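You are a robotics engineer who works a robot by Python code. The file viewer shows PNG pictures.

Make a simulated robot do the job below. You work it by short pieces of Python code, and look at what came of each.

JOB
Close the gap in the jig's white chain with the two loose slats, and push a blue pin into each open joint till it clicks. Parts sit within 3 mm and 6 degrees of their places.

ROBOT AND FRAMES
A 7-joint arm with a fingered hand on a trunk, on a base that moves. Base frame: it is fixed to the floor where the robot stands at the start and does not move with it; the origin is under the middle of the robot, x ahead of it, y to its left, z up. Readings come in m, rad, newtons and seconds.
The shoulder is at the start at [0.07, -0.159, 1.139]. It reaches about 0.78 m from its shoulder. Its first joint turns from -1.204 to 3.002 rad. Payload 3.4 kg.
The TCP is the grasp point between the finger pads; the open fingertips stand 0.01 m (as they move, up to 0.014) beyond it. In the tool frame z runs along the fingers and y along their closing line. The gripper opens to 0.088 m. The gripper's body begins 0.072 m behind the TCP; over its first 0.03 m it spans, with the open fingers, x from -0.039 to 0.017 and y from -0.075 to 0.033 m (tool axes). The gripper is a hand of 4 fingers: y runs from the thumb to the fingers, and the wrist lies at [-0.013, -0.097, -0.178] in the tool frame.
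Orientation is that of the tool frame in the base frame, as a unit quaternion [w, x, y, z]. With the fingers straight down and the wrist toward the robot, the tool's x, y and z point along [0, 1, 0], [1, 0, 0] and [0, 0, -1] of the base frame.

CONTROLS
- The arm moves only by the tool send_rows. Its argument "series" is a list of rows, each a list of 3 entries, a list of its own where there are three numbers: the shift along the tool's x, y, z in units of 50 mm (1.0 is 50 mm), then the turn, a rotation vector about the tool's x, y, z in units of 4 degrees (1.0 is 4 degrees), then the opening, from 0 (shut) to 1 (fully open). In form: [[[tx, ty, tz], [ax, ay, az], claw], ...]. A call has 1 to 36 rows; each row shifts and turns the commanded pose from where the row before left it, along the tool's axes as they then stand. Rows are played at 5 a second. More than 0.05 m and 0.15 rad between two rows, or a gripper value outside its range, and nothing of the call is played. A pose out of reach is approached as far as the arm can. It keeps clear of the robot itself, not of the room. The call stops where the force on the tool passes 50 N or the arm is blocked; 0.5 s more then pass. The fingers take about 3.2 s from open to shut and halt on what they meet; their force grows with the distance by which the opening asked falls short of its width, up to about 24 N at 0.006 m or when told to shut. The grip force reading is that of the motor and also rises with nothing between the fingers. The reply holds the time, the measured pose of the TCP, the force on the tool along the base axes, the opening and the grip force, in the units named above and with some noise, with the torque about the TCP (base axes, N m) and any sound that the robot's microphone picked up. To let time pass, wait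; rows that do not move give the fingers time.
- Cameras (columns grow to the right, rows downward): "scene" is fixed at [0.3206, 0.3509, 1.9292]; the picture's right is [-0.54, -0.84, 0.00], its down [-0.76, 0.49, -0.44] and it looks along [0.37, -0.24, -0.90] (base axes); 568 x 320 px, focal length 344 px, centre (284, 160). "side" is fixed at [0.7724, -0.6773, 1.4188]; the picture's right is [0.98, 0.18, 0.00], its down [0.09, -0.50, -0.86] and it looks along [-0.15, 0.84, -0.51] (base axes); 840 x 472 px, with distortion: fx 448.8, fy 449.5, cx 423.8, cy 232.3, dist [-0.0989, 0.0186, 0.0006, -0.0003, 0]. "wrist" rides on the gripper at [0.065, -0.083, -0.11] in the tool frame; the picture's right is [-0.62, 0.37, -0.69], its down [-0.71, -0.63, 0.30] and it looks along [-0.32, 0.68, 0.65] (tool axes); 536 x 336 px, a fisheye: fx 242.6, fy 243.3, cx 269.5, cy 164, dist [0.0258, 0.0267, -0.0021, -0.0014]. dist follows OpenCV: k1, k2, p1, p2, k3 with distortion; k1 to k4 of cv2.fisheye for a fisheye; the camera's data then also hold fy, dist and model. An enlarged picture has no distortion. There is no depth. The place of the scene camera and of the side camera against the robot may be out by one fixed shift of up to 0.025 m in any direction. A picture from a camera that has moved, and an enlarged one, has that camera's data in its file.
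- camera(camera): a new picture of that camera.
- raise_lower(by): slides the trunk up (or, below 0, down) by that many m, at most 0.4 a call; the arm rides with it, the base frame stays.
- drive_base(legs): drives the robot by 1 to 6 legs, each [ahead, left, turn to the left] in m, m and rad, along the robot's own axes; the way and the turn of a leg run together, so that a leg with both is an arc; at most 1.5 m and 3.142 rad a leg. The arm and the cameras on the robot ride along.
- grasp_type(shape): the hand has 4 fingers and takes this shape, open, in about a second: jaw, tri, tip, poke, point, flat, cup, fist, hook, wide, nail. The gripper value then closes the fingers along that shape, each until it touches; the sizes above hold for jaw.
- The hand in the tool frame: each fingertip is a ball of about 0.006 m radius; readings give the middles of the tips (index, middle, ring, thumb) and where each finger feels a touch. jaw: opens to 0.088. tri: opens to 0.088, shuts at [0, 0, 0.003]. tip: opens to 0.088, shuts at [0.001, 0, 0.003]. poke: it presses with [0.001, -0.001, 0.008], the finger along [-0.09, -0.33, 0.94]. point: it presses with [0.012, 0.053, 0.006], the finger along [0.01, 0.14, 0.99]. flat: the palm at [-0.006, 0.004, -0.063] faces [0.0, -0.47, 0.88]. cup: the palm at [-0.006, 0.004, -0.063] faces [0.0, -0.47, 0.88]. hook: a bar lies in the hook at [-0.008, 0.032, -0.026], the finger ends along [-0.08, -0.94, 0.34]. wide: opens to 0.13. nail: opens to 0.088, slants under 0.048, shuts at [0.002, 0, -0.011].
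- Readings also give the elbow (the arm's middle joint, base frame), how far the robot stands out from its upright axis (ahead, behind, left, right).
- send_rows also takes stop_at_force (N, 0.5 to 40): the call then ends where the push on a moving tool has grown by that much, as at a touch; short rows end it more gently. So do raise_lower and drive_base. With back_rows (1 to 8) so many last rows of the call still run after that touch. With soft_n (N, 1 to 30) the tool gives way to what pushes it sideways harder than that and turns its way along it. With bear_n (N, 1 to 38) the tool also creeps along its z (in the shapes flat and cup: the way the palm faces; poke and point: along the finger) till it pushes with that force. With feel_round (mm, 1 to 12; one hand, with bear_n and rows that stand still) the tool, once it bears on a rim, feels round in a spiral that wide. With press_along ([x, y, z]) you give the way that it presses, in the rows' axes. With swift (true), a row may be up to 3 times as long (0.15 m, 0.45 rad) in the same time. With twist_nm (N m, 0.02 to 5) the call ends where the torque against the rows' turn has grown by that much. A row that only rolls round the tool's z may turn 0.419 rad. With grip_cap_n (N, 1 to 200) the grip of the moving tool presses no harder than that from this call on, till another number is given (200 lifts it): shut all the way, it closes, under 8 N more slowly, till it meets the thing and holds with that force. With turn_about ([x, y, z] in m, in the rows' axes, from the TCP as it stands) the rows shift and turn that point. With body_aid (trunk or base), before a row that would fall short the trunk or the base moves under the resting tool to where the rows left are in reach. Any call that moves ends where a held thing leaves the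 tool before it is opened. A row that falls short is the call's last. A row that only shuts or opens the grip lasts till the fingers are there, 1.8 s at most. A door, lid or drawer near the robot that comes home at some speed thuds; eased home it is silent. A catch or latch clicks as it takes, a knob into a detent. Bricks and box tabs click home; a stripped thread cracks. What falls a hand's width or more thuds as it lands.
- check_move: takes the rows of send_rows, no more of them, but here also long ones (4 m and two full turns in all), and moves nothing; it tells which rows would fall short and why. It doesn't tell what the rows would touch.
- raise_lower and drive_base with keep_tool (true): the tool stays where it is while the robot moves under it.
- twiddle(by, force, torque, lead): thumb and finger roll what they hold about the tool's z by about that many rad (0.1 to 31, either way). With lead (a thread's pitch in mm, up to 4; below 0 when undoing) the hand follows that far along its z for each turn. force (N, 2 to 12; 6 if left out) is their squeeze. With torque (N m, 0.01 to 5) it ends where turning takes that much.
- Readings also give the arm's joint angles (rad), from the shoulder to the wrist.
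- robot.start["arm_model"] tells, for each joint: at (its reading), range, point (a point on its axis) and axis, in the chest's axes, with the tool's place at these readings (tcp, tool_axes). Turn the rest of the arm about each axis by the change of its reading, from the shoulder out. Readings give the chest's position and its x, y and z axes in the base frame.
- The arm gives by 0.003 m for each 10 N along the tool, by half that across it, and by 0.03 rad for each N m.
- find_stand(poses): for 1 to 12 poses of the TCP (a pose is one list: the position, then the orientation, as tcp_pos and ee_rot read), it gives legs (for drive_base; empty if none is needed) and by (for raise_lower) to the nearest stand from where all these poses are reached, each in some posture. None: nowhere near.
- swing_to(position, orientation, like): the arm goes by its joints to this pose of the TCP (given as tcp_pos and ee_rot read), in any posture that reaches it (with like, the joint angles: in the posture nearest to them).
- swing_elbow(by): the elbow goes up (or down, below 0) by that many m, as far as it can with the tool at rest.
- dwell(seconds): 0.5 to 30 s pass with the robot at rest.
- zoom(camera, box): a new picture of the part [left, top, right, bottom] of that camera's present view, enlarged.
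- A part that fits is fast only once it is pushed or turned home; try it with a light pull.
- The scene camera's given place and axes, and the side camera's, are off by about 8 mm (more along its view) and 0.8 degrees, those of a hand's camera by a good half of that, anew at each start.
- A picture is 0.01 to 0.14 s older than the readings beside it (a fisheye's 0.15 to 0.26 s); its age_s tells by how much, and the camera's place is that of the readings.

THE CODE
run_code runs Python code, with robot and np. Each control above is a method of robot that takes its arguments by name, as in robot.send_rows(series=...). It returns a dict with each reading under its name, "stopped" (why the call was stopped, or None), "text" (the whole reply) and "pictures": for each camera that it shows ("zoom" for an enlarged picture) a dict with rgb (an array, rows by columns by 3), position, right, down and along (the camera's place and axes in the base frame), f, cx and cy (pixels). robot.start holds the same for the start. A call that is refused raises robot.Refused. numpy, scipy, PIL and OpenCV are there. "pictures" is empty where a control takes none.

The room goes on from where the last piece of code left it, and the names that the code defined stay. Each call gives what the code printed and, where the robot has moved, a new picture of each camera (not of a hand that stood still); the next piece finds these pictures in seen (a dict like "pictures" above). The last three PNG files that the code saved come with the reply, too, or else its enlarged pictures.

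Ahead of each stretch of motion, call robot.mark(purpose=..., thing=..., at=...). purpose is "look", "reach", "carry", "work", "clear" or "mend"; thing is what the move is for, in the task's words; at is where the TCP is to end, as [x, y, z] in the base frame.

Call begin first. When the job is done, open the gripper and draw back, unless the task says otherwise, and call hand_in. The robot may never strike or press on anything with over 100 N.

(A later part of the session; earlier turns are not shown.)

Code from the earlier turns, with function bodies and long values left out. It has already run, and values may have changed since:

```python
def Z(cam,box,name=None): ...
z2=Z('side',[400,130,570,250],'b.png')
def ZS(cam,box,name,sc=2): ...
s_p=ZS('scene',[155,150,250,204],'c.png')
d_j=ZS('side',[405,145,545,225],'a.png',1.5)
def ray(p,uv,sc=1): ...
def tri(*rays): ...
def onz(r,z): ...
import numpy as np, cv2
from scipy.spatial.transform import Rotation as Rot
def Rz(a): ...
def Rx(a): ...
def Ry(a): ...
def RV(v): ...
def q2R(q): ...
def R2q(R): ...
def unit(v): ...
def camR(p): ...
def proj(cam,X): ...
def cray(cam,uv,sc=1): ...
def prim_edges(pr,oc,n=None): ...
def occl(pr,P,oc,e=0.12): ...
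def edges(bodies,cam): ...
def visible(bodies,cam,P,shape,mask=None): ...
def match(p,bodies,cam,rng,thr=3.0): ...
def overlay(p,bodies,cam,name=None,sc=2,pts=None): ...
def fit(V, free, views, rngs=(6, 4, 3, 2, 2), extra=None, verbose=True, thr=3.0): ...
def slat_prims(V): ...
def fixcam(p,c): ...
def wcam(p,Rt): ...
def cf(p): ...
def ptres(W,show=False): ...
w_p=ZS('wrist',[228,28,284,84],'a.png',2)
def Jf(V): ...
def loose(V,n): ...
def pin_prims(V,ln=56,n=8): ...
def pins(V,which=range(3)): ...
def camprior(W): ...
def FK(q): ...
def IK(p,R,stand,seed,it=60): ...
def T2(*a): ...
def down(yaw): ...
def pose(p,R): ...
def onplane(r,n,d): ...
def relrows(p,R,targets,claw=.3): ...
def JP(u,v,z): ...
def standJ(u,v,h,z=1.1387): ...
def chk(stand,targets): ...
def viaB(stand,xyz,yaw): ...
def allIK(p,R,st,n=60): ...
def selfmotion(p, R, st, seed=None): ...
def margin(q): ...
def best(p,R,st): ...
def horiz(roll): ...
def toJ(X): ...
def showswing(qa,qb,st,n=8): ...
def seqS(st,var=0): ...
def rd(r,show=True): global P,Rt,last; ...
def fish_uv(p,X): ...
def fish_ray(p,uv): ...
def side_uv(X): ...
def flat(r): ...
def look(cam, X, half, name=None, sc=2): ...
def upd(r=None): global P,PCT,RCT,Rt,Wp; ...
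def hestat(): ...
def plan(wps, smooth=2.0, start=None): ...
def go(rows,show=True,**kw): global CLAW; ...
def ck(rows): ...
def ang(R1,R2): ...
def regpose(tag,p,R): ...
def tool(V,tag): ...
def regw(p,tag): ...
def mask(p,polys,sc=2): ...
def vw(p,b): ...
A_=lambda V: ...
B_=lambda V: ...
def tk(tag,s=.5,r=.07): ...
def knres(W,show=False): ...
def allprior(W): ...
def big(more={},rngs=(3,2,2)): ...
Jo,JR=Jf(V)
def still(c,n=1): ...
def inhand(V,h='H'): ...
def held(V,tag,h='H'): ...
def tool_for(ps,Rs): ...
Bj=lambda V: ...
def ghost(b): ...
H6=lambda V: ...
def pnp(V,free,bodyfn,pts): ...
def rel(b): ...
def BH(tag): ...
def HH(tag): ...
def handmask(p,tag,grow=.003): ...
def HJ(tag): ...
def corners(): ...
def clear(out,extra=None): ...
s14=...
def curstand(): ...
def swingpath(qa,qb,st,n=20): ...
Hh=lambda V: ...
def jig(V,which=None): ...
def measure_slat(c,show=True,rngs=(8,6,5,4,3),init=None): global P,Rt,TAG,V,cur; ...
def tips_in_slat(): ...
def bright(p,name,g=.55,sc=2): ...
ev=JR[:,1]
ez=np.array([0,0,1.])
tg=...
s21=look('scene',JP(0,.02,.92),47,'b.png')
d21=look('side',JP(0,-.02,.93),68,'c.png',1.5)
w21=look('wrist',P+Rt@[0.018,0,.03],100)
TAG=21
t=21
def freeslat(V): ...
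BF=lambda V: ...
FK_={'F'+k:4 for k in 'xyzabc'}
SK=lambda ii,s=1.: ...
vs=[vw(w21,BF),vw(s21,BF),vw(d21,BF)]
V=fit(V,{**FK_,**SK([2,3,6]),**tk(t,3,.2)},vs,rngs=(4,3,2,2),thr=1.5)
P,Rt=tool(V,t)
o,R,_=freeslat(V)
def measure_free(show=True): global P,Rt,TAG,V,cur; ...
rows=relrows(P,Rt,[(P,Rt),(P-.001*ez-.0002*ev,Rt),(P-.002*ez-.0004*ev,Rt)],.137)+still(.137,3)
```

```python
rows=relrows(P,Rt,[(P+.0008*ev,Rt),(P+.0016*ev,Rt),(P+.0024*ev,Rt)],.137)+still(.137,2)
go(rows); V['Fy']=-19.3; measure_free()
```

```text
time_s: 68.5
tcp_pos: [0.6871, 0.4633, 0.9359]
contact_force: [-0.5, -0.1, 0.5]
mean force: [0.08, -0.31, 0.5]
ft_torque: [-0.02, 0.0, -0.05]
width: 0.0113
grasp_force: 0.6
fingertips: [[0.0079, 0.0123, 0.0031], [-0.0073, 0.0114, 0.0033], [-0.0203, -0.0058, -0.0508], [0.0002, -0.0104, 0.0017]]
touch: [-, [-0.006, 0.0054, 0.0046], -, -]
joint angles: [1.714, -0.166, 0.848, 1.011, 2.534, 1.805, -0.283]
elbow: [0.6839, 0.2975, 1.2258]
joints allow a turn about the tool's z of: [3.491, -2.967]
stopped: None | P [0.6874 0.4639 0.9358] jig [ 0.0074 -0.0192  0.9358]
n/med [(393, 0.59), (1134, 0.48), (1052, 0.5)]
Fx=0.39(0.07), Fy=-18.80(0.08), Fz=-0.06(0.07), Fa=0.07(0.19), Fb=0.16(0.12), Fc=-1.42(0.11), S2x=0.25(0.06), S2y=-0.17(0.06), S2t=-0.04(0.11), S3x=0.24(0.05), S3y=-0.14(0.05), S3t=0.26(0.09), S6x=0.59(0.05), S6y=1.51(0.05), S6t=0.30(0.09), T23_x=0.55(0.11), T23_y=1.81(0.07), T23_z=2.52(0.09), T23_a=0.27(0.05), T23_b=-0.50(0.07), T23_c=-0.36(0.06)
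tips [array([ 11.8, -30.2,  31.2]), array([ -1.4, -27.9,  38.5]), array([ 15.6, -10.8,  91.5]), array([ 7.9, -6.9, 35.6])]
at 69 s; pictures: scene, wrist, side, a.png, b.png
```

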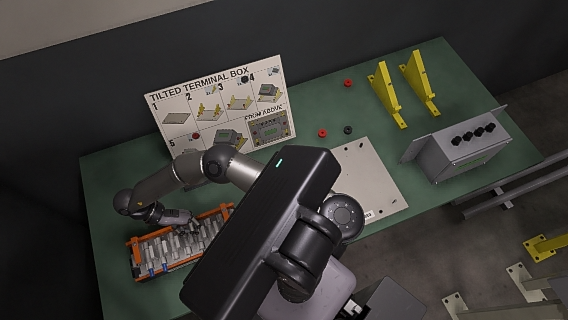

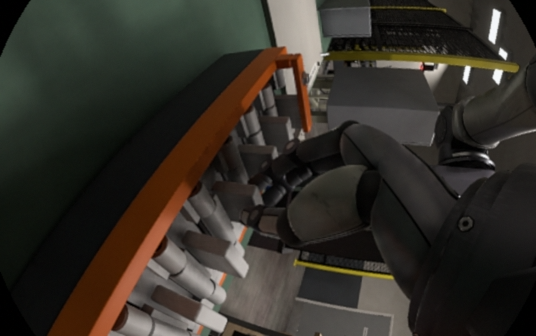

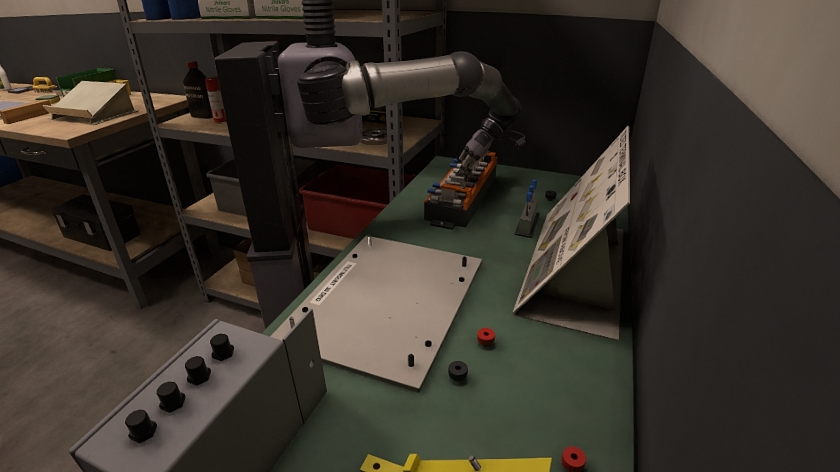

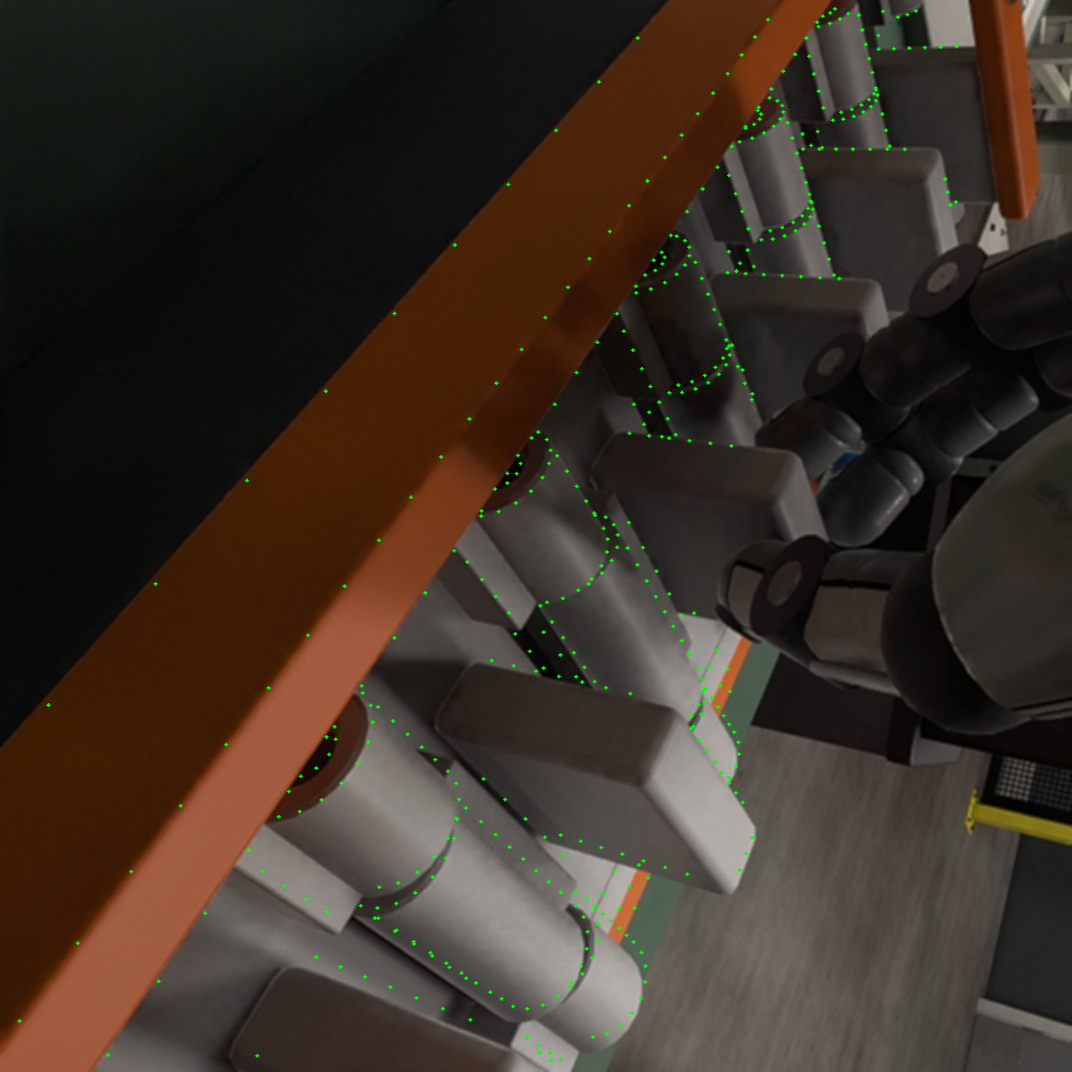

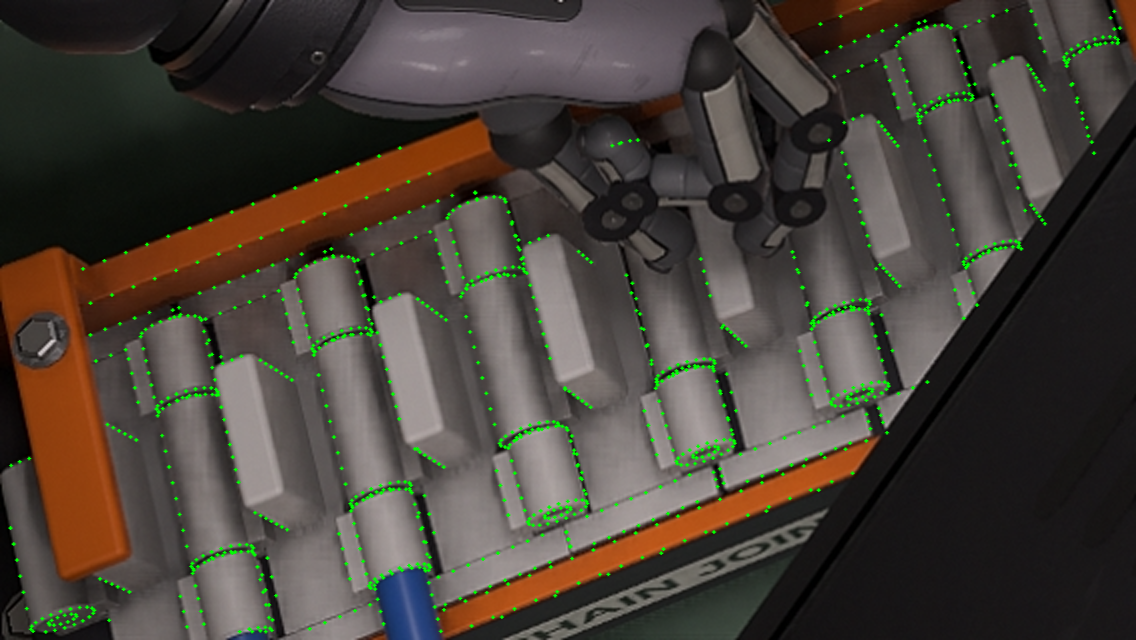

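```python
V.update(S7x=V['Fx'],S7y=V['Fy']+V['P']/2,S7t=V['Fc'],S3t=.07,S6x=.43,S6t=.1); INJ=list(range(8))
def Rins(al,roll=0): # pin along +u; in the tool the pin points along (sin al,0,cos al); al<0: fingers on the +v side
    base=np.array([[0,0,1],[0,1,0],[-1,0,0.]]) if al<=0 else np.array([[0,0,1],[0,-1,0],[1,0,0.]])
    return JR@Rx(roll)@base@Ry(-al)
def Rpick(al,yaw): return down(yaw+V['Jt'])@Ry(-al)
print(JR.T@Rins(-45),JR.T@Rpick(-45,0))
def sols(p,R,st,n=50):
    o=[a for a in allIK(p,R,st,n) if a[0][5]>0 and a[0][2]>-.5 and a[0][0]>0]; return o
for h,su,sv in [(27,-.30,-.45),(27,-.36,-.38)]:
    o=Rz(h)@[.07,-.159,0]; s_=standJ(su-o[0],sv-o[1],h,1.204); print('stand',h,su,sv)
    for n,(p,R) in {'ins-45':(JP(-.13,0,.912),Rins(-45)),'ins-65':(JP(-.13,0,.912),Rins(-65)),'pick -45,0':(JP(.2,-.09,.95),Rpick(-45,0)),'pick -45,-40':(JP(.2,-.09,.95),Rpick(-45,-40)),'pick -45,40':(JP(.2,-.09,.95),Rpick(-45,40))}.items():
        print(' ',n); o=sols(p,R,s_)
        for q,pts in o[::max(1,len(o)//4)]: print('    ',q.round(2),'elbow',toJ(pts[3]).round(2))
```

```text
[[-0.7071  0.      0.7071]
 [-0.      1.     -0.    ]
 [-0.7071  0.     -0.7071]] [[ 0.      1.     -0.    ]
 [ 0.7071  0.      0.7071]
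 [ 0.7071  0.     -0.7071]]
stand 27 -0.3 -0.45
  ins-45
     [ 0.38 -0.01  2.01  1.85 -0.36  1.35  2.95] elbow [-0.21 -0.37  0.95]
     [ 0.77  0.1   1.7   1.85 -0.12  1.44 -2.95] elbow [-0.12 -0.36  1.  ]
     [ 1.88 -0.29  0.84  1.85  0.58  1.16 -1.82] elbow [-0.12 -0.24  1.27]
     [ 1.95 -0.35  0.79  1.85  0.62  1.11 -1.75] elbow [-0.13 -0.24  1.28]
     [ 1.95 -0.35  0.79  1.85  0.62  1.11 -1.75] elbow [-0.13 -0.24  1.28]
  ins-65
     [ 0.3  -0.12  2.28  1.85 -0.07  1.41  2.8 ] elbow [-0.24 -0.36  0.95]
     [ 0.43 -0.02  2.17  1.85  0.02  1.41  2.95] elbow [-0.2  -0.36  0.96]
     [ 1.29  0.19  1.41  1.85  0.51  1.18 -2.49] elbow [-0.05 -0.35  1.12]
     [ 1.63  0.07  1.11  1.85  0.63  0.99 -2.15] elbow [-0.05 -0.32  1.21]
     [ 2.15 -0.35  0.69  1.85  0.62  0.59 -1.43] elbow [-0.15 -0.25  1.33]
  pick -45,0
     [ 0.81  0.49  2.36  1.35  0.55  0.79 -1.76] elbow [-0.07 -0.46  1.04]
     [ 1.09  0.63  1.87  1.35  0.63  0.64 -1.41] elbow [-0.04 -0.48  1.1 ]
     [ 1.29  0.66  1.56  1.35  0.65  0.54 -1.19] elbow [-0.03 -0.48  1.14]
     [ 1.58  0.6   1.09  1.35  0.58  0.41 -0.77] elbow [-0.02 -0.46  1.19]
     [ 1.75  0.49  0.78  1.35  0.4   0.32 -0.34] elbow [-0.02 -0.44  1.23]
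  pick -45,-40
     [ 0.72  0.13  2.51  1.33 -0.3   1.31 -1.11] elbow [-0.11 -0.38  1.01]
     [ 0.77  0.19  2.4   1.33 -0.22  1.33 -1.03] elbow [-0.1  -0.39  1.02]
     [ 0.9   0.3   2.17  1.33 -0.05  1.35 -0.87] elbow [-0.07 -0.4   1.05]
     [ 1.17  0.4   1.73  1.33  0.24  1.32 -0.61] elbow [-0.04 -0.41  1.1 ]
     [ 1.99 -0.35  0.    1.33  1.33  0.51  0.32] elbow [-0.12 -0.25  1.28]
  pick -45,40
     [1.2  0.37 2.03 0.57 2.02 0.9  2.95] elbow [-0.04 -0.4   1.12]
     [1.33 0.4  1.55 0.57 2.51 0.8  2.85] elbow [-0.03 -0.4   1.14]
     [1.41 0.39 1.29 0.57 2.81 0.77 2.76] elbow [-0.03 -0.4   1.15]
     [ 1.54  0.3   0.72  0.57 -2.79  0.77  2.55] elbow [-0.03 -0.38  1.18]
     [ 1.56  0.29  0.64  0.57 -2.7   0.78  2.52] elbow [-0.03 -0.38  1.18]
     [ 1.61  0.16  0.16  0.57 -2.14  0.87  2.39] elbow [-0.03 -0.36  1.19]
stand 27 -0.36 -0.38
  ins-45
     [ 0.8   0.43  1.73  2.06 -0.03  1.34 -2.95] elbow [-0.15 -0.37  1.02]
     [ 1.05  0.44  1.5   2.06  0.05  1.34 -2.73] elbow [-0.11 -0.36  1.07]
     [ 1.11  0.43  1.44  2.06  0.08  1.34 -2.67] elbow [-0.11 -0.35  1.08]
     [ 2.08 -0.24  0.59  2.06  0.4   1.03 -1.5 ] elbow [-0.18 -0.2   1.31]
  ins-65
     [0.2  0.01 2.51 2.03 0.07 1.42 2.58] elbow [-0.3  -0.33  0.93]
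     [0.47 0.29 2.25 2.03 0.25 1.36 2.95] elbow [-0.21 -0.37  0.97]
     [ 0.85  0.48  1.86  2.03  0.41  1.23 -2.95] elbow [-0.13 -0.38  1.04]
     [ 1.39  0.49  1.33  2.03  0.53  1.02 -2.51] elbow [-0.08 -0.36  1.15]
     [ 2.28 -0.32  0.43  2.03  0.09  0.54 -0.88] elbow [-0.21 -0.19  1.36]
  pick -45,0
     [ 0.88  0.61  2.36  1.18  0.88  0.66 -2.05] elbow [-0.12 -0.42  1.07]
     [ 1.21  0.74  1.72  1.18  1.05  0.43 -1.74] elbow [-0.09 -0.43  1.13]
     [ 1.72  0.6   0.77  1.18  0.58  0.09 -0.61] elbow [-0.08 -0.4   1.22]
     [1.76 0.56 0.67 1.18 0.01 0.07 0.04] elbow [-0.08 -0.39  1.23]
     [ 1.9   0.25  0.12  1.18 -1.1   0.31  1.66] elbow [-0.09 -0.32  1.26]
  pick -45,-40
     [ 0.77  0.35  2.49  1.3  -0.09  1.18 -1.13] elbow [-0.14 -0.36  1.03]
     [ 1.15  0.57  1.79  1.3   0.28  1.14 -0.71] elbow [-0.1  -0.39  1.11]
     [1.87 0.24 0.47 1.3  0.87 0.74 0.02] elbow [-0.09 -0.31  1.26]
     [ 1.91 -0.35 -0.33  1.3   1.05  0.25  0.72] elbow [-0.17 -0.18  1.27]
  pick -45,40
at 69 s; pictures: none, as the robot has not moved
```

```python
def chk2(stand,targets):
    s0=curstand(); Rd=Rz(s0[2]-stand[2]); c0=np.array([s0[0],s0[1],s0[3]]); c1=np.array([stand[0],stand[1],stand[3]])
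    t=robot.check_move(series=relrows(P,Rt,[(P+.04*ez,Rt)]+[(Rd@(p-c1)+c0,Rd@R) for p,R in targets]))['text']
    return t.split('\n')[0].split('; another')[0].replace('(1 is at the shoulder)','')
AL=-45
def mid(Ra,Rb,s=.5): return Ra@RV(s*Rot.from_matrix(Ra.T@Rb).as_rotvec())
def cyc(vp,vj,yaw):
    Rp=Rpick(AL,yaw); Ri=Rins(AL)
    return [(JP(.18,vp-.02,.98),Rp),(JP(.2,vp,.95),Rp),(JP(.2,vp,1.02),Rp),(JP(.02,(vp+vj)/2,1.05),mid(Rp,Ri)),(JP(-.13,vj,.96),Ri),(JP(-.14,vj,.914),Ri),(JP(-.06,vj,.914),Ri),(JP(-.09,vj,.97),Ri),(JP(.04,(vp+vj)/2,1.02),mid(Rp,Ri))]
for h,su,sv in [(27,-.29,-.44),(27,-.31,-.42),(27,-.33,-.40),(27,-.32,-.45),(27,-.35,-.42)]:
    o=Rz(h)@[.07,-.159,0]; s_=standJ(su-o[0],sv-o[1],h,1.204)
    for yaw in(-15,-30):
        print(h,su,sv,yaw,chk2(s_,cyc(-.132,0,yaw)+cyc(-.093,-.038,yaw)+cyc(-.052,.038,yaw)[:-1]))
print(toJ(last['chest position']),curstand()[2]-V['Jt'])
```

```text
27 -0.29 -0.44 -15 every row is in reach
27 -0.29 -0.44 -30 would fall short: row 6 (row 6: the arm would meet the robot's body; short by 0.019 m and 0.14 rad; the last pose is in reach with the trunk moved by -0.15 m; with body_aid the robot looks for a place from which the rows are in reach)
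27 -0.31 -0.42 -15 every row is in reach
27 -0.31 -0.42 -30 would fall short: row 6 (row 6: the arm would meet the robot's body; short by 0.041 m and 0.262 rad; the last pose is in reach with the trunk moved by -0.05 m; with body_aid the robot looks for a place from which the rows are in reach)
27 -0.33 -0.4 -15 every row is in reach
27 -0.33 -0.4 -30 every row is in reach
27 -0.32 -0.45 -15 every row is in reach
27 -0.32 -0.45 -30 would fall short: row 6 (row 6: the arm would meet the robot's body; short by 0.009 m and 0.052 rad; the last pose is in reach with the trunk moved by -0.1 m; with body_aid the robot looks for a place from which the rows are in reach)
27 -0.35 -0.42 -15 every row is in reach
27 -0.35 -0.42 -30 every row is in reach
[-0.3108 -0.2554  1.2041] 27.12944640685633
at 69 s; pictures: scene, wrist, side
```

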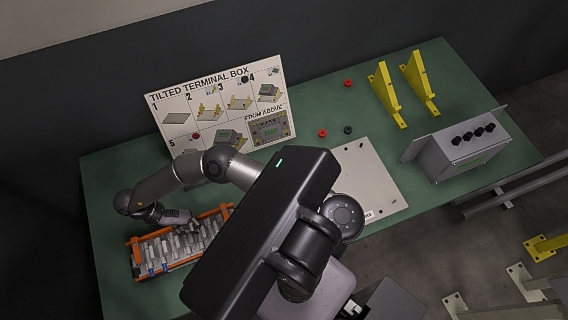

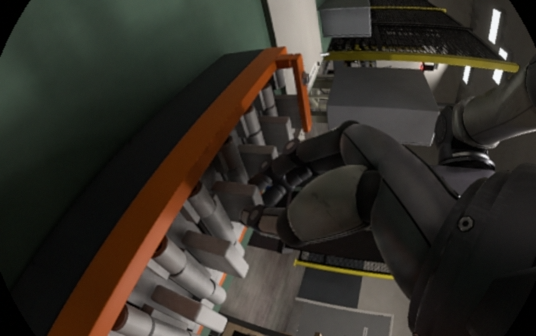

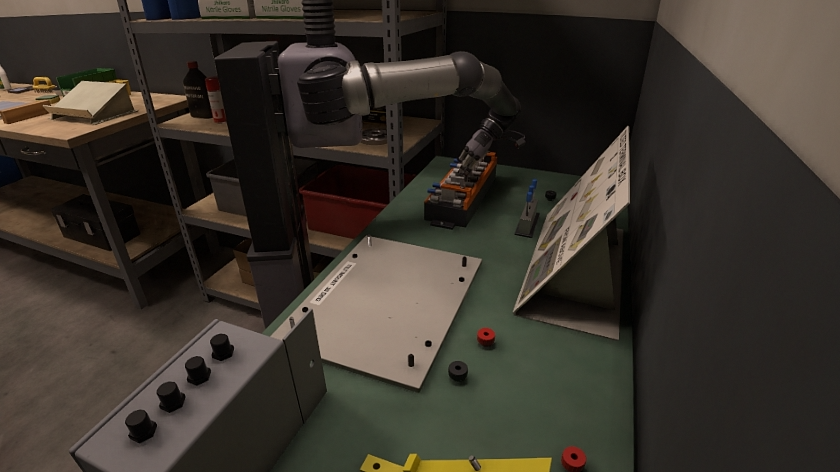

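```python
robot.mark(purpose='clear',thing='second loose slat',at=(P+.06*ez).tolist())
CLAW=.172
rows,out=plan([(P+.015*ez,Rt,.172,.008),(P+.06*ez,Rt,.4,.02)]); rows=still(.172,1)+rows
if ck(rows):
    go(rows)
    if P[2]>.985:
        robot.mark(purpose='reach',thing='first blue pin',at=JP(.2,-.132,.95).tolist())
        rd(robot.drive_base(legs=[[-.18,.03,0]]),False)
        if not last['stopped']: rd(robot.grasp_type(shape='tip')); upd(last); CLAW=1.
s24=look('scene',JP(0,.0,.92),47); d24=look('side',JP(0,-.02,.93),68)
overlay(s24,jig(V),cf(s24)(V),'a.png'); overlay(d24,jig(V),cf(d24)(V),'b.png',1.5);
```

```text
8 rows: every row is in reach
time_s: 71.0
tcp_pos: [0.6868, 0.4627, 0.9957]
contact_force: [-0.3, -0.2, 0.2]
ft_torque: [0.0, 0.01, 0.03]
width: 0.0342
grasp_force: 0.1
fingertips: [[0.007, 0.0222, 0.0027], [-0.0066, 0.0228, 0.0027], [-0.0216, -0.0064, -0.0467], [-0.0004, -0.0232, 0.0026]]
joint angles: [1.841, -0.122, 0.915, 1.084, 2.581, 1.878, -0.241]
elbow: [0.6832, 0.2898, 1.263]
joints allow a turn about the tool's z of: [3.316, -3.142]
stopped: None | P [0.6887 0.4619 0.9953] jig [ 0.009  -0.0209  0.9953]
time_s: 73.8
tcp_pos: [0.5093, 0.4418, 0.9959]
ee_rot: [-0.017, 0.958, -0.128, -0.258]
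contact_force: [0.0, -0.2, 0.1]
ft_torque: [-0.02, -0.01, 0.04]
width: 0.0869
grasp_force: 0.0
shape: tip
fingertips: [[0.0013, 0.0494, 0.0015], [-0.0078, -0.0033, -0.0365], [-0.0216, -0.0064, -0.0467], [-0.0004, -0.0493, 0.002]]
joint angles: [1.84, -0.122, 0.913, 1.082, 2.581, 1.878, -0.241]
elbow: [0.5075, 0.2692, 1.2595]
trunk travel left (down, up): [-0.827, 0.013]
robot x, y, heading: [0.15, 0.2688, 0.295]
stands out: [0.572, 0.236, 0.253, 0.257]
chest position: [0.1523, 0.2679, 1.2035]
chest axes: [[0.9564, 0.292, -0.0009], [-0.292, 0.9564, 0.0003], [0.001, 0.0, 1.0]]
stopped: None | jig frame [-0.1637 -0.0736  0.9959]
at 74 s; pictures: scene, wrist, side, a.png, b.png
```

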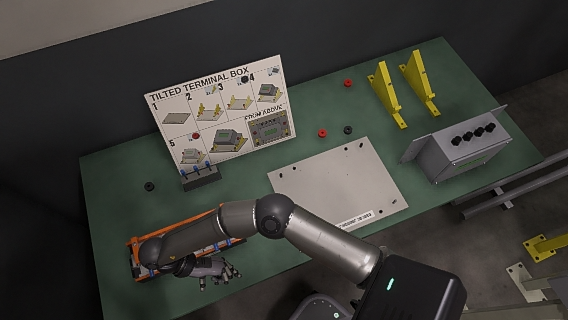

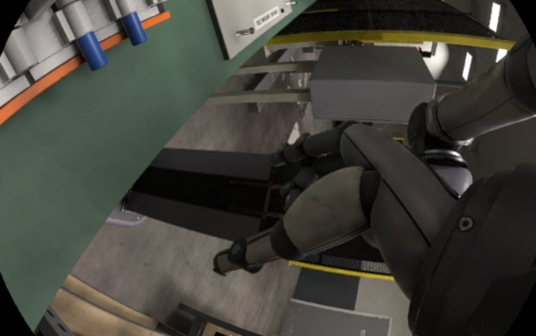

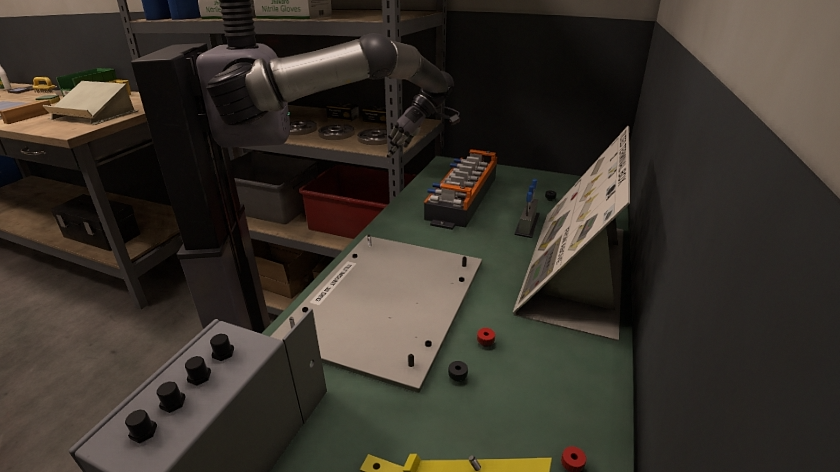

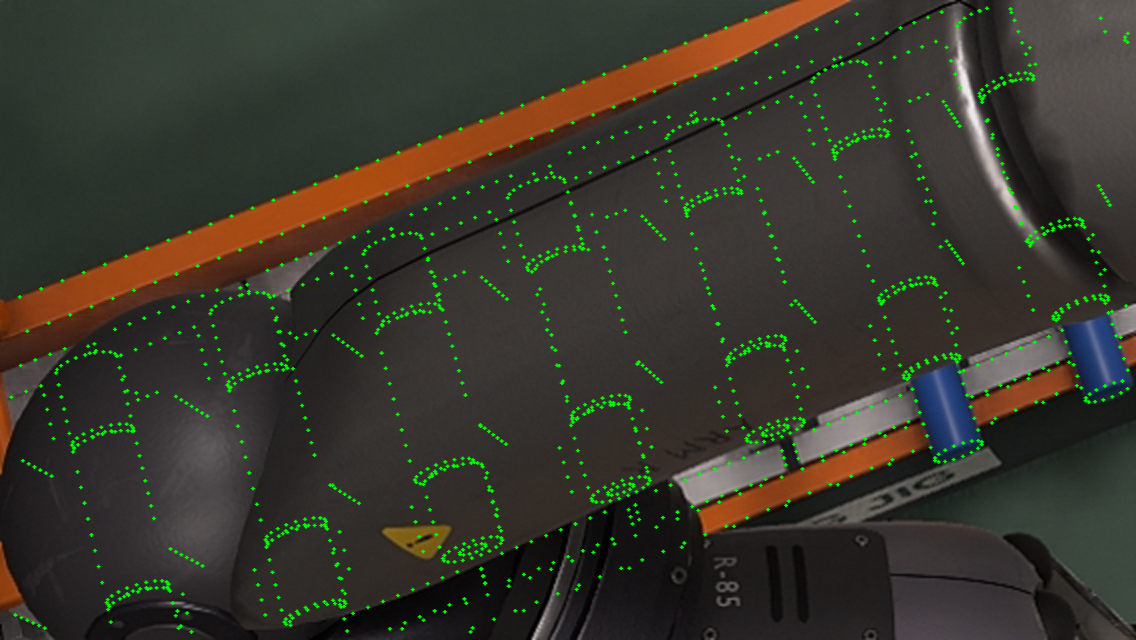

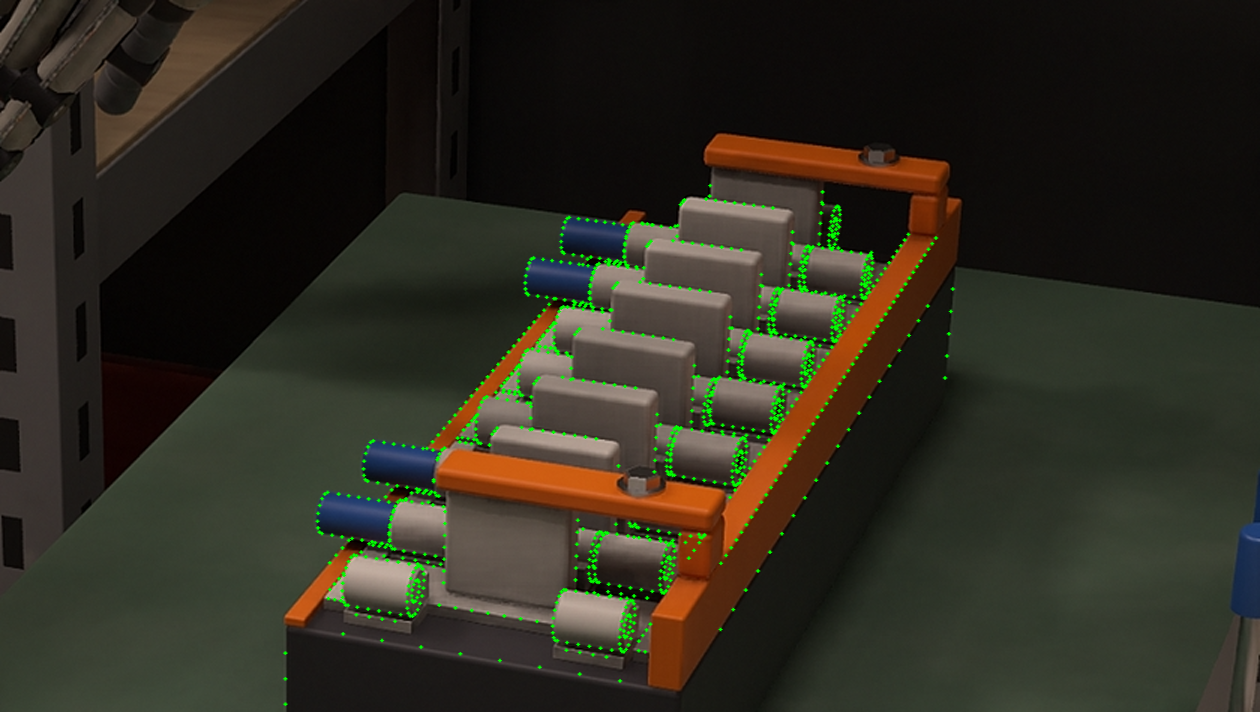

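```python
TC=np.array([.0005,0,.003]); YAW=-25; Rp=Rpick(AL,YAW)
def pin_grasp(i,dep=.010):
    b=pins(V,[i])[0]; return b[0]+b[1][:,0]*dep-Rp@TC
g=pin_grasp(2); pre=g+.022*ez-.012*Rp[:,2]
robot.mark(purpose='reach',thing='first blue pin',at=g.tolist())
rows,out=plan([(JP(.04,-.12,1.02),mid(Rt,Rp,.6),.6,.03,.11),(pre+.01*ez-.02*Rp[:,2],Rp,.3,.03,.11),(pre,Rp,.3,.012)]); rows+=still(.3,2); clear(out)
if ck(rows+relrows(pre,Rp,[(g,Rp),(g+.07*ez,Rp)])):
    go(rows); print('err',(P-out[-1][0])*1000,ang(Rt,out[-1][1]))
    TAG=25; w25=regw(look('wrist',g+[0,.02,-.025],85),25); d25=look('side',g,68); s25=look('scene',JP(0,.0,.92),47)
    overlay(w25,pins(V),cf(w25)(V),'a.png',pts=P+w25['tips']@Rt.T); overlay(d25,pins(V),cf(d25)(V),'b.png',1.5,pts=P+w25['tips']@Rt.T); overlay(s25,jig(V),cf(s25)(V),'c.png')
```

```text
{'card': (0.067, 20), 'pins': (0.012, 20), 'clamp': (0.043, 6), 'shelf': (0.125, 0), 'table': (0.112, 20), 'wall': (0.208, 20)}
25 rows: every row is in reach
time_s: 78.5
tcp_pos: [0.8507, 0.309, 0.9818]
contact_force: [0.2, 0.2, 0.4]
mean force: [0.21, 0.27, -0.17]
ft_torque: [0.02, 0.02, 0.02]
width: 0.0265
grasp_force: 0.0
fingertips: [[-0.0001, 0.021, 0.0034], [-0.0075, -0.003, -0.0392], [-0.0208, -0.0057, -0.0455], [0.0005, -0.0194, 0.0027]]
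joint angles: [1.986, 0.476, 0.522, 1.503, 0.606, 0.599, -0.084]
elbow: [0.5313, 0.0963, 1.286]
joints allow a turn about the tool's z of: [1.745, -2.443]
stopped: None | P [0.8503 0.3089 0.9803] jig [ 0.1959 -0.1418  0.9803]
err [0.4381 0.0242 0.6907] [-0.1499  0.2178  0.0441]
at 79 s; pictures: scene, wrist, side, a.png, b.png, c.png
```

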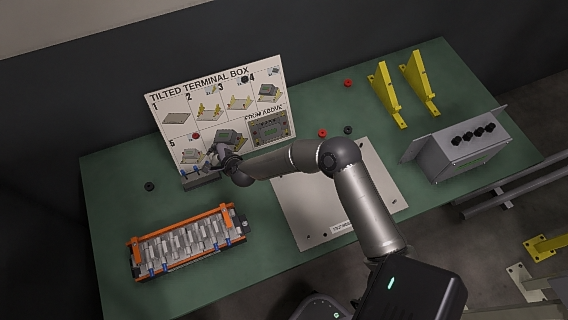

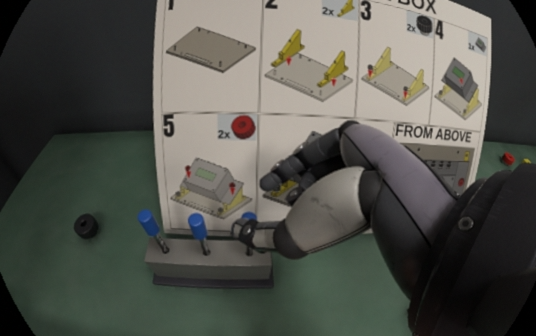

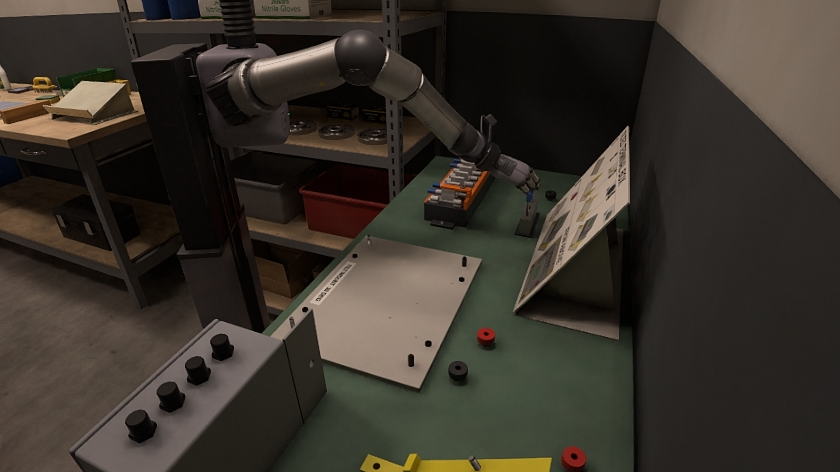

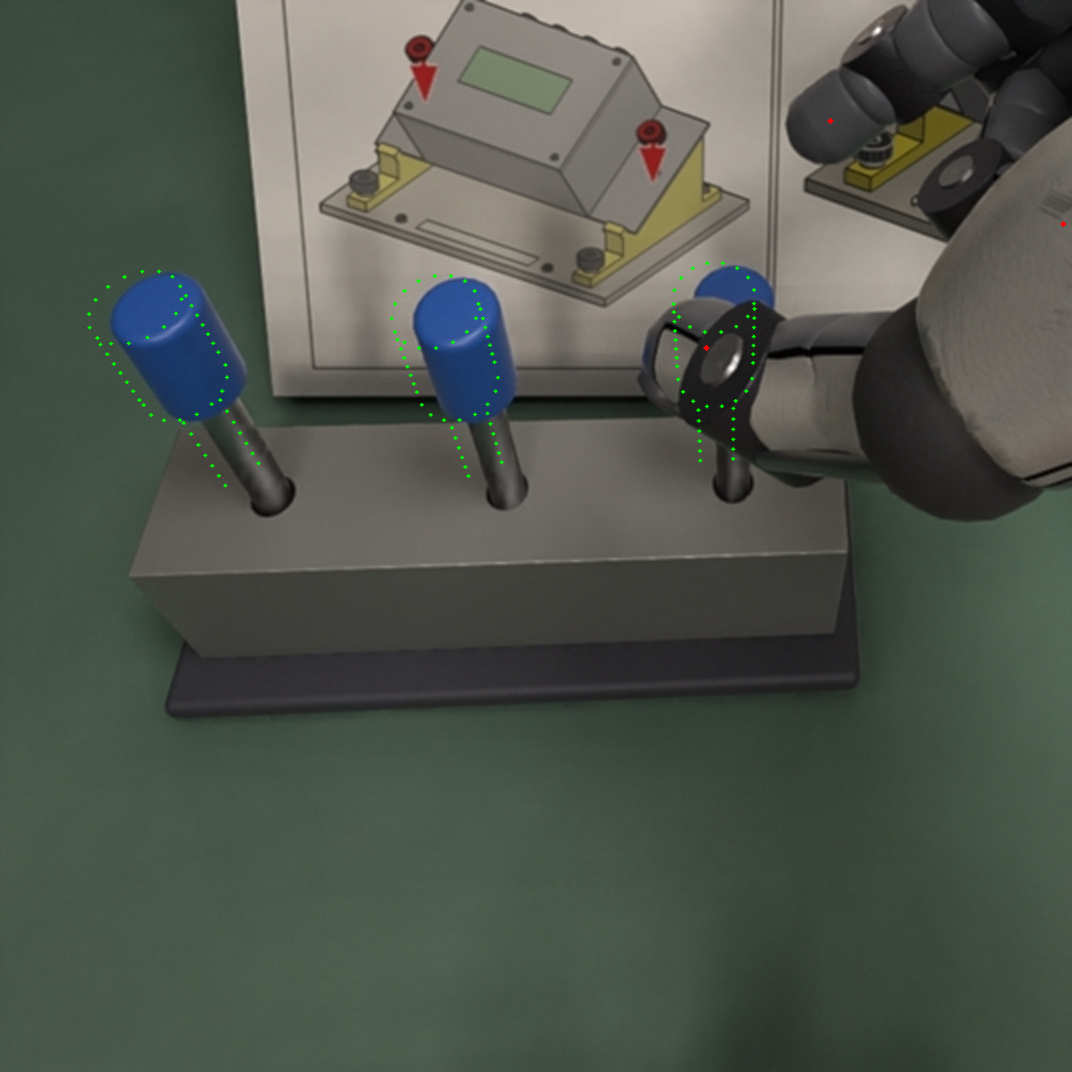

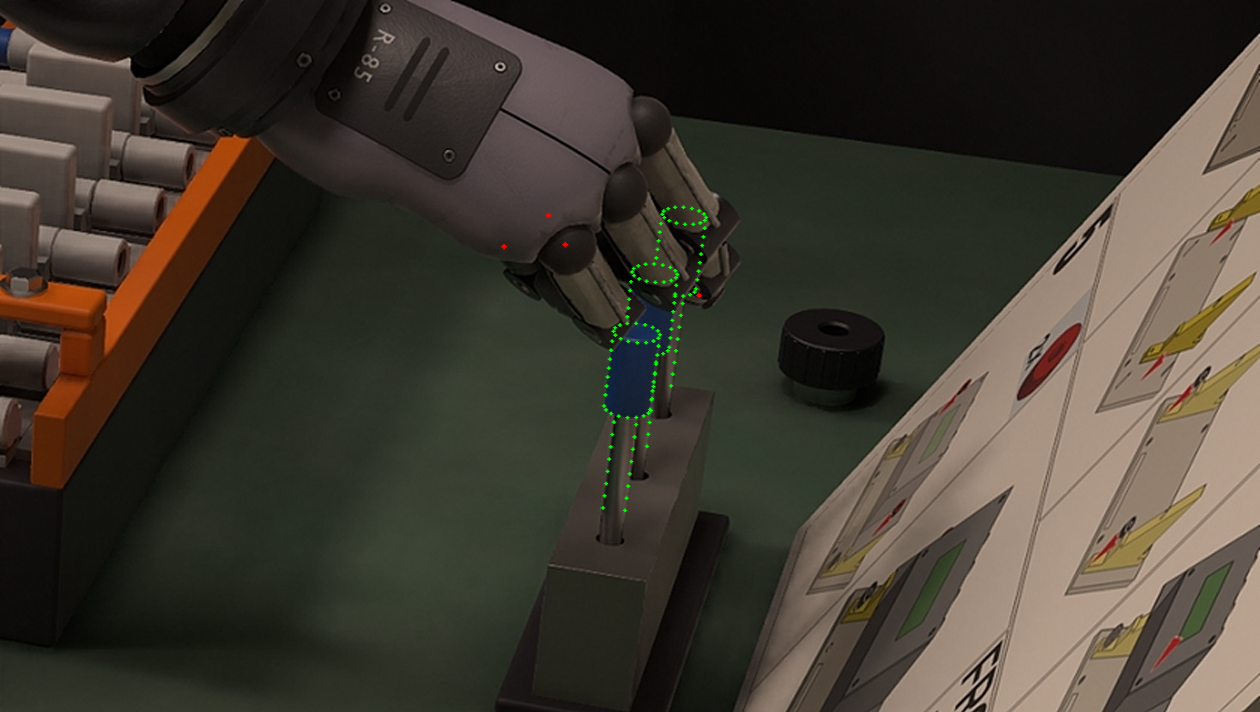

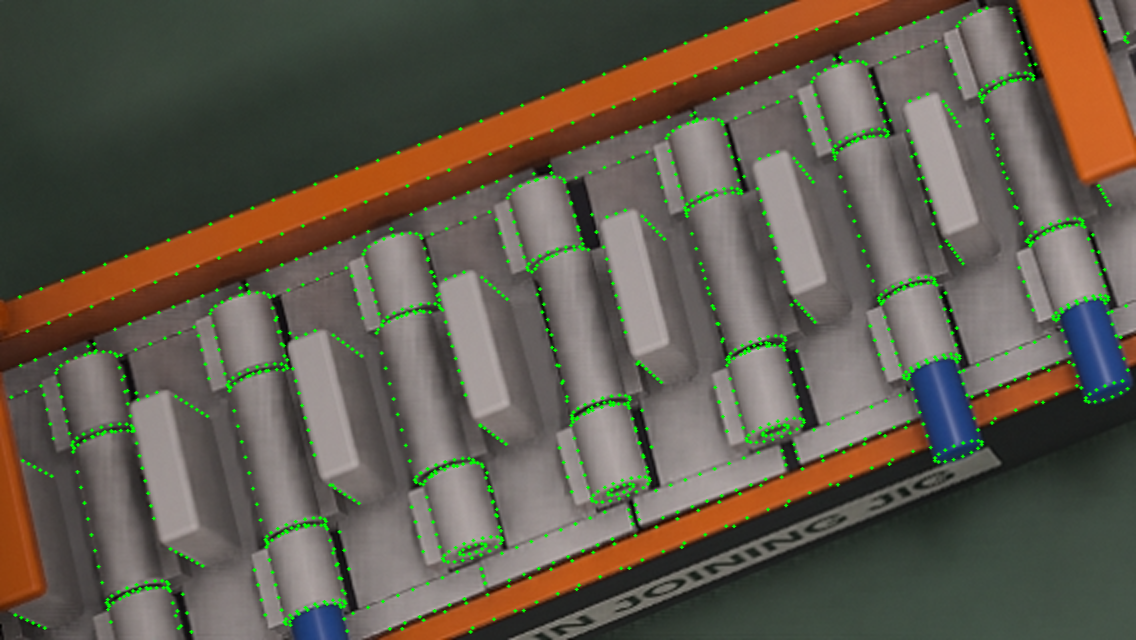

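```python
V=fit(V,SK([2,3,6,7]),[vw(s25,jig),vw(d24,jig)],rngs=(3,2,2))
V.update(Kx=199.8,Ky=-92.,Kz=897.3,Kw=12.5,Kl=60,Kt=0,Kbw=18,Kbl=66,Kbz=856)
def block(V):
    o,R=Jf(V); c=o+R@np.array([V['Kx'],V['Ky'],0])/1000; c[2]=0
    return [(c,R@Rz(V['Kt']),[('b',(-V['Kw'],-V['Kl'],V['Kbz']),(V['Kw'],V['Kl'],V['Kz']),(8,24,8),1)])]
LEFT=[0,1,2]
PB=lambda V:pins(V,LEFT)+block(V)
KK={k:2 for k in 'Kx Ky Kz Kw Kl Kt Kbz'.split()}
V=fit(V,KK,[vw(s_p,PB),vw(d_j,PB),vw(w_p,PB),vw(z2,PB)],rngs=(6,5,4,3,2,2))
handmask(w25,25,.001); handmask(d25,25,.002)
V.update(T25_x=.6,T25_y=3.4)
V=fit(V,tk(25,3,.15),[vw(w25,PB)],rngs=(8,6,5,4,3,2,2))
PK={f'P{i}{k}':1 for i in range(3) for k in 'xyab'}
V=fit(V,{**tk(25,3,.15),**KK,**PK,'Pz':1},[vw(w25,PB),vw(s_p,PB),vw(d_j,PB),vw(w_p,PB),vw(d25,PB)],rngs=(3,2,2))
P,Rt=tool(V,25); overlay(w25,PB(V),cf(w25)(V),'a.png',pts=P+w25['tips']@Rt.T);  overlay(d25,PB(V),cf(d25)(V),'b.png',1.5,pts=P+w25['tips']@Rt.T);
```

```text
n/med [(1484, 0.26), (1163, 0.26)]
S2x=0.14(0.06), S2y=-0.21(0.06), S2t=-0.06(0.09), S3x=0.28(0.05), S3y=-0.03(0.06), S3t=0.07(0.10), S6x=0.60(0.05), S6y=1.43(0.05), S6t=0.17(0.10), S7x=0.42(0.05), S7y=0.21(0.05), S7t=-1.72(0.09)
n/med [(269, 0.25), (214, 0.25), (268, 0.25), (237, 0.25)]
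Kx=200.25(0.04), Ky=-92.05(0.06), Kz=896.61(0.06), Kw=13.02(0.04), Kl=59.98(0.06), Kt=0.02(0.07), Kbz=857.32(0.11)
n/med [(187, 0.25)]
T25_x=0.82(0.19), T25_y=2.77(0.09), T25_z=0.43(0.22), T25_a=-0.04(0.07), T25_b=0.14(0.07), T25_c=0.07(0.07)
n/med [(187, 0.25), (269, 0.25), (213, 0.25), (268, 0.24), (152, 0.26)]
T25_x=0.89(0.22), T25_y=2.79(0.12), T25_z=0.39(0.26), T25_a=-0.05(0.08), T25_b=0.18(0.08), T25_c=0.08(0.08), Kx=200.23(0.03), Ky=-92.06(0.06), Kz=896.66(0.06), Kw=13.01(0.03), Kl=59.97(0.05), Kt=0.00(0.05), Kbz=857.31(0.09), P0x=870.83(0.10), P0y=396.41(0.07), P0a=-0.03(0.16), P0b=0.09(0.22), P1x=861.84(0.10), P1y=356.46(0.07), P1a=0.39(0.15), P1b=-1.27(0.23), P2x=856.28(0.09), P2y=317.79(0.09), P2a=-0.01(0.19), P2b=-0.15(0.19), Pz=957.39(0.05)
at 79 s; pictures: a.png, b.png
```

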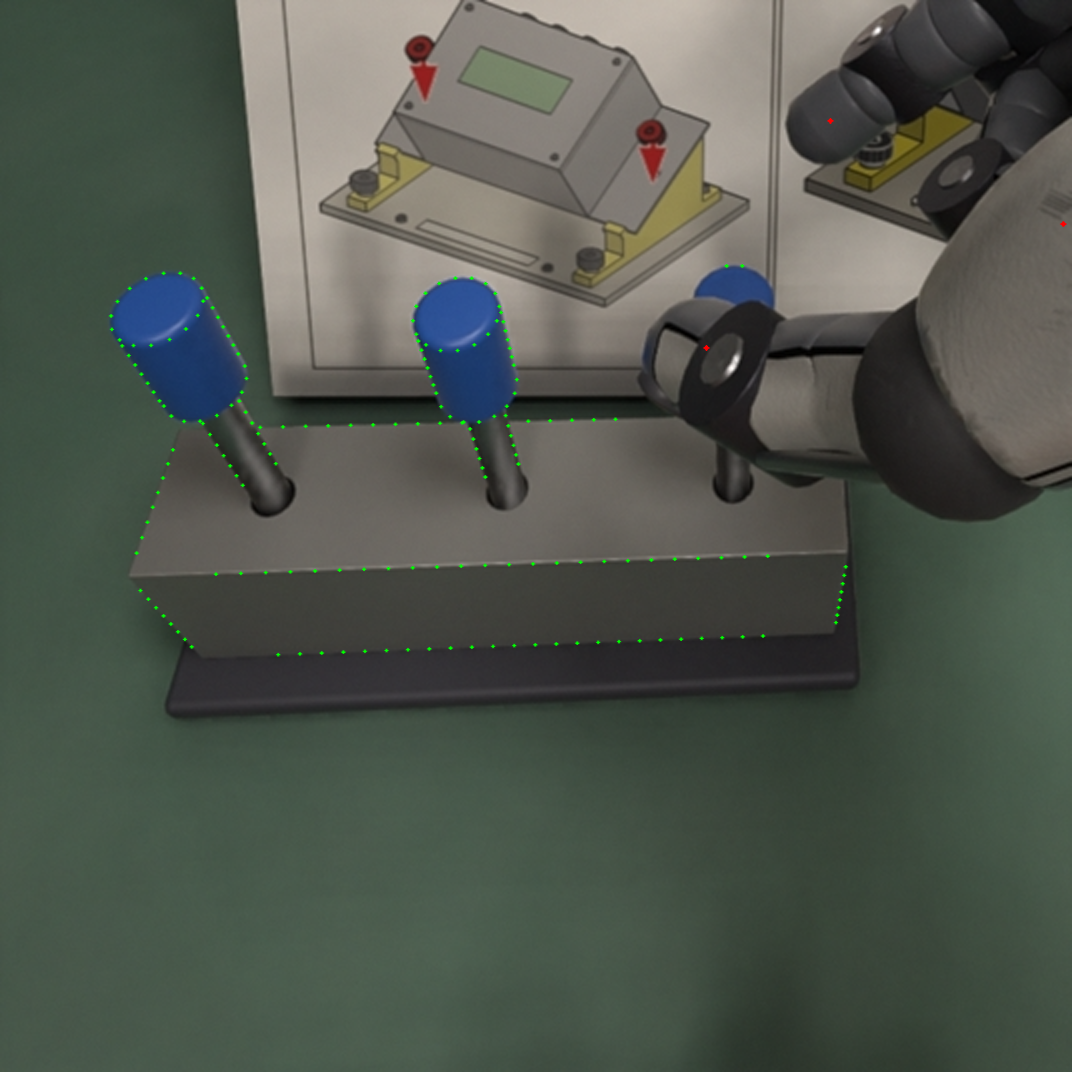

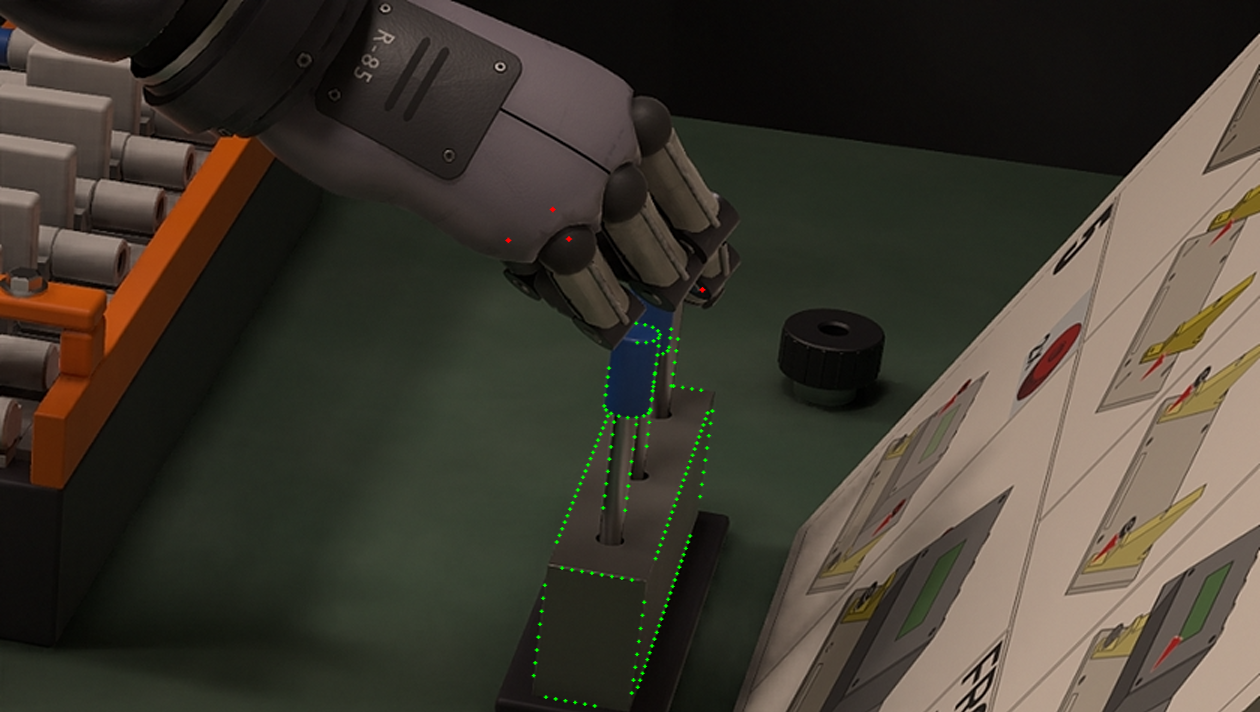

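```python
def measure_pick(i,show=True):
    global TAG,V,P,Rt,cur
    TAG+=1; t=TAG
    w=regw(look('wrist',JP(.2,-.10,.915),95),t); handmask(w,t,.001)
    for k in 'xyz': V[f'T{t}_{k}']=V[f'T25_{k}']
    V=fit(V,tk(t,3,.12),[vw(w,PB)],rngs=(12,10,8,6,5,4,3,2,2)); P,Rt=tool(V,t)
    b=pins(V,[i])[0]; pt=Rt.T@(b[0]+b[1][:,0]*.010-P); ax=Rt.T@b[1][:,0]; dd=np.cross([0,1,0],ax)
    print('grip point - nominal tip centre: along pin, y, across',(np.array([ax,[0,1,0],dd])@(pt-TC)*1000).round(2),' tips across',[round(float(dd@(np.array(last['fingertips'][k])-TC))*1000,2) for k in(0,3)])
    w2=regw(look('wrist',P+Rt@TC,45),t); cur=(w,w2)
    if show: overlay(w,PB(V),cf(w)(V),'a.png',pts=P+w['tips']@Rt.T); overlay(w2,PB(V),cf(w2)(V),'b.png',pts=list(P+w['tips']@Rt.T)+[P+Rt@pt])
g=pin_grasp(2)
rows,out=plan([(g+.012*ez,Rp,.26,.01),(g,Rp,.22,.006)]); rows+=still(.22,2)
go(rows); measure_pick(2)
```

```text
time_s: 80.4
tcp_pos: [0.8552, 0.3146, 0.9481]
contact_force: [0.1, -0.4, 0.5]
mean force: [0.1, -0.03, -0.3]
ft_torque: [0.0, 0.0, 0.01]
width: 0.0196
grasp_force: 0.0
fingertips: [[0.0001, 0.0156, 0.0033], [-0.0075, -0.003, -0.0392], [-0.0208, -0.0057, -0.0455], [0.0003, -0.017, 0.0033]]
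joint angles: [1.873, 0.456, 0.553, 1.426, 0.511, 0.609, -0.016]
elbow: [0.5416, 0.1073, 1.2588]
joints allow a turn about the tool's z of: [1.745, -2.269]
stopped: None | P [0.8562 0.3135 0.9485] jig [ 0.2009 -0.1361  0.9485]
n/med [(189, 0.27)]
T26_x=-1.00(0.17), T26_y=3.39(0.06), T26_z=0.42(0.23), T26_a=0.00(0.07), T26_b=-0.00(0.07), T26_c=0.12(0.07)
grip point - nominal tip centre: along pin, y, across [-0.24  0.38 -1.11]  tips across [-0.07, 0.07]
at 80 s; pictures: scene, wrist, side, a.png, b.png
```

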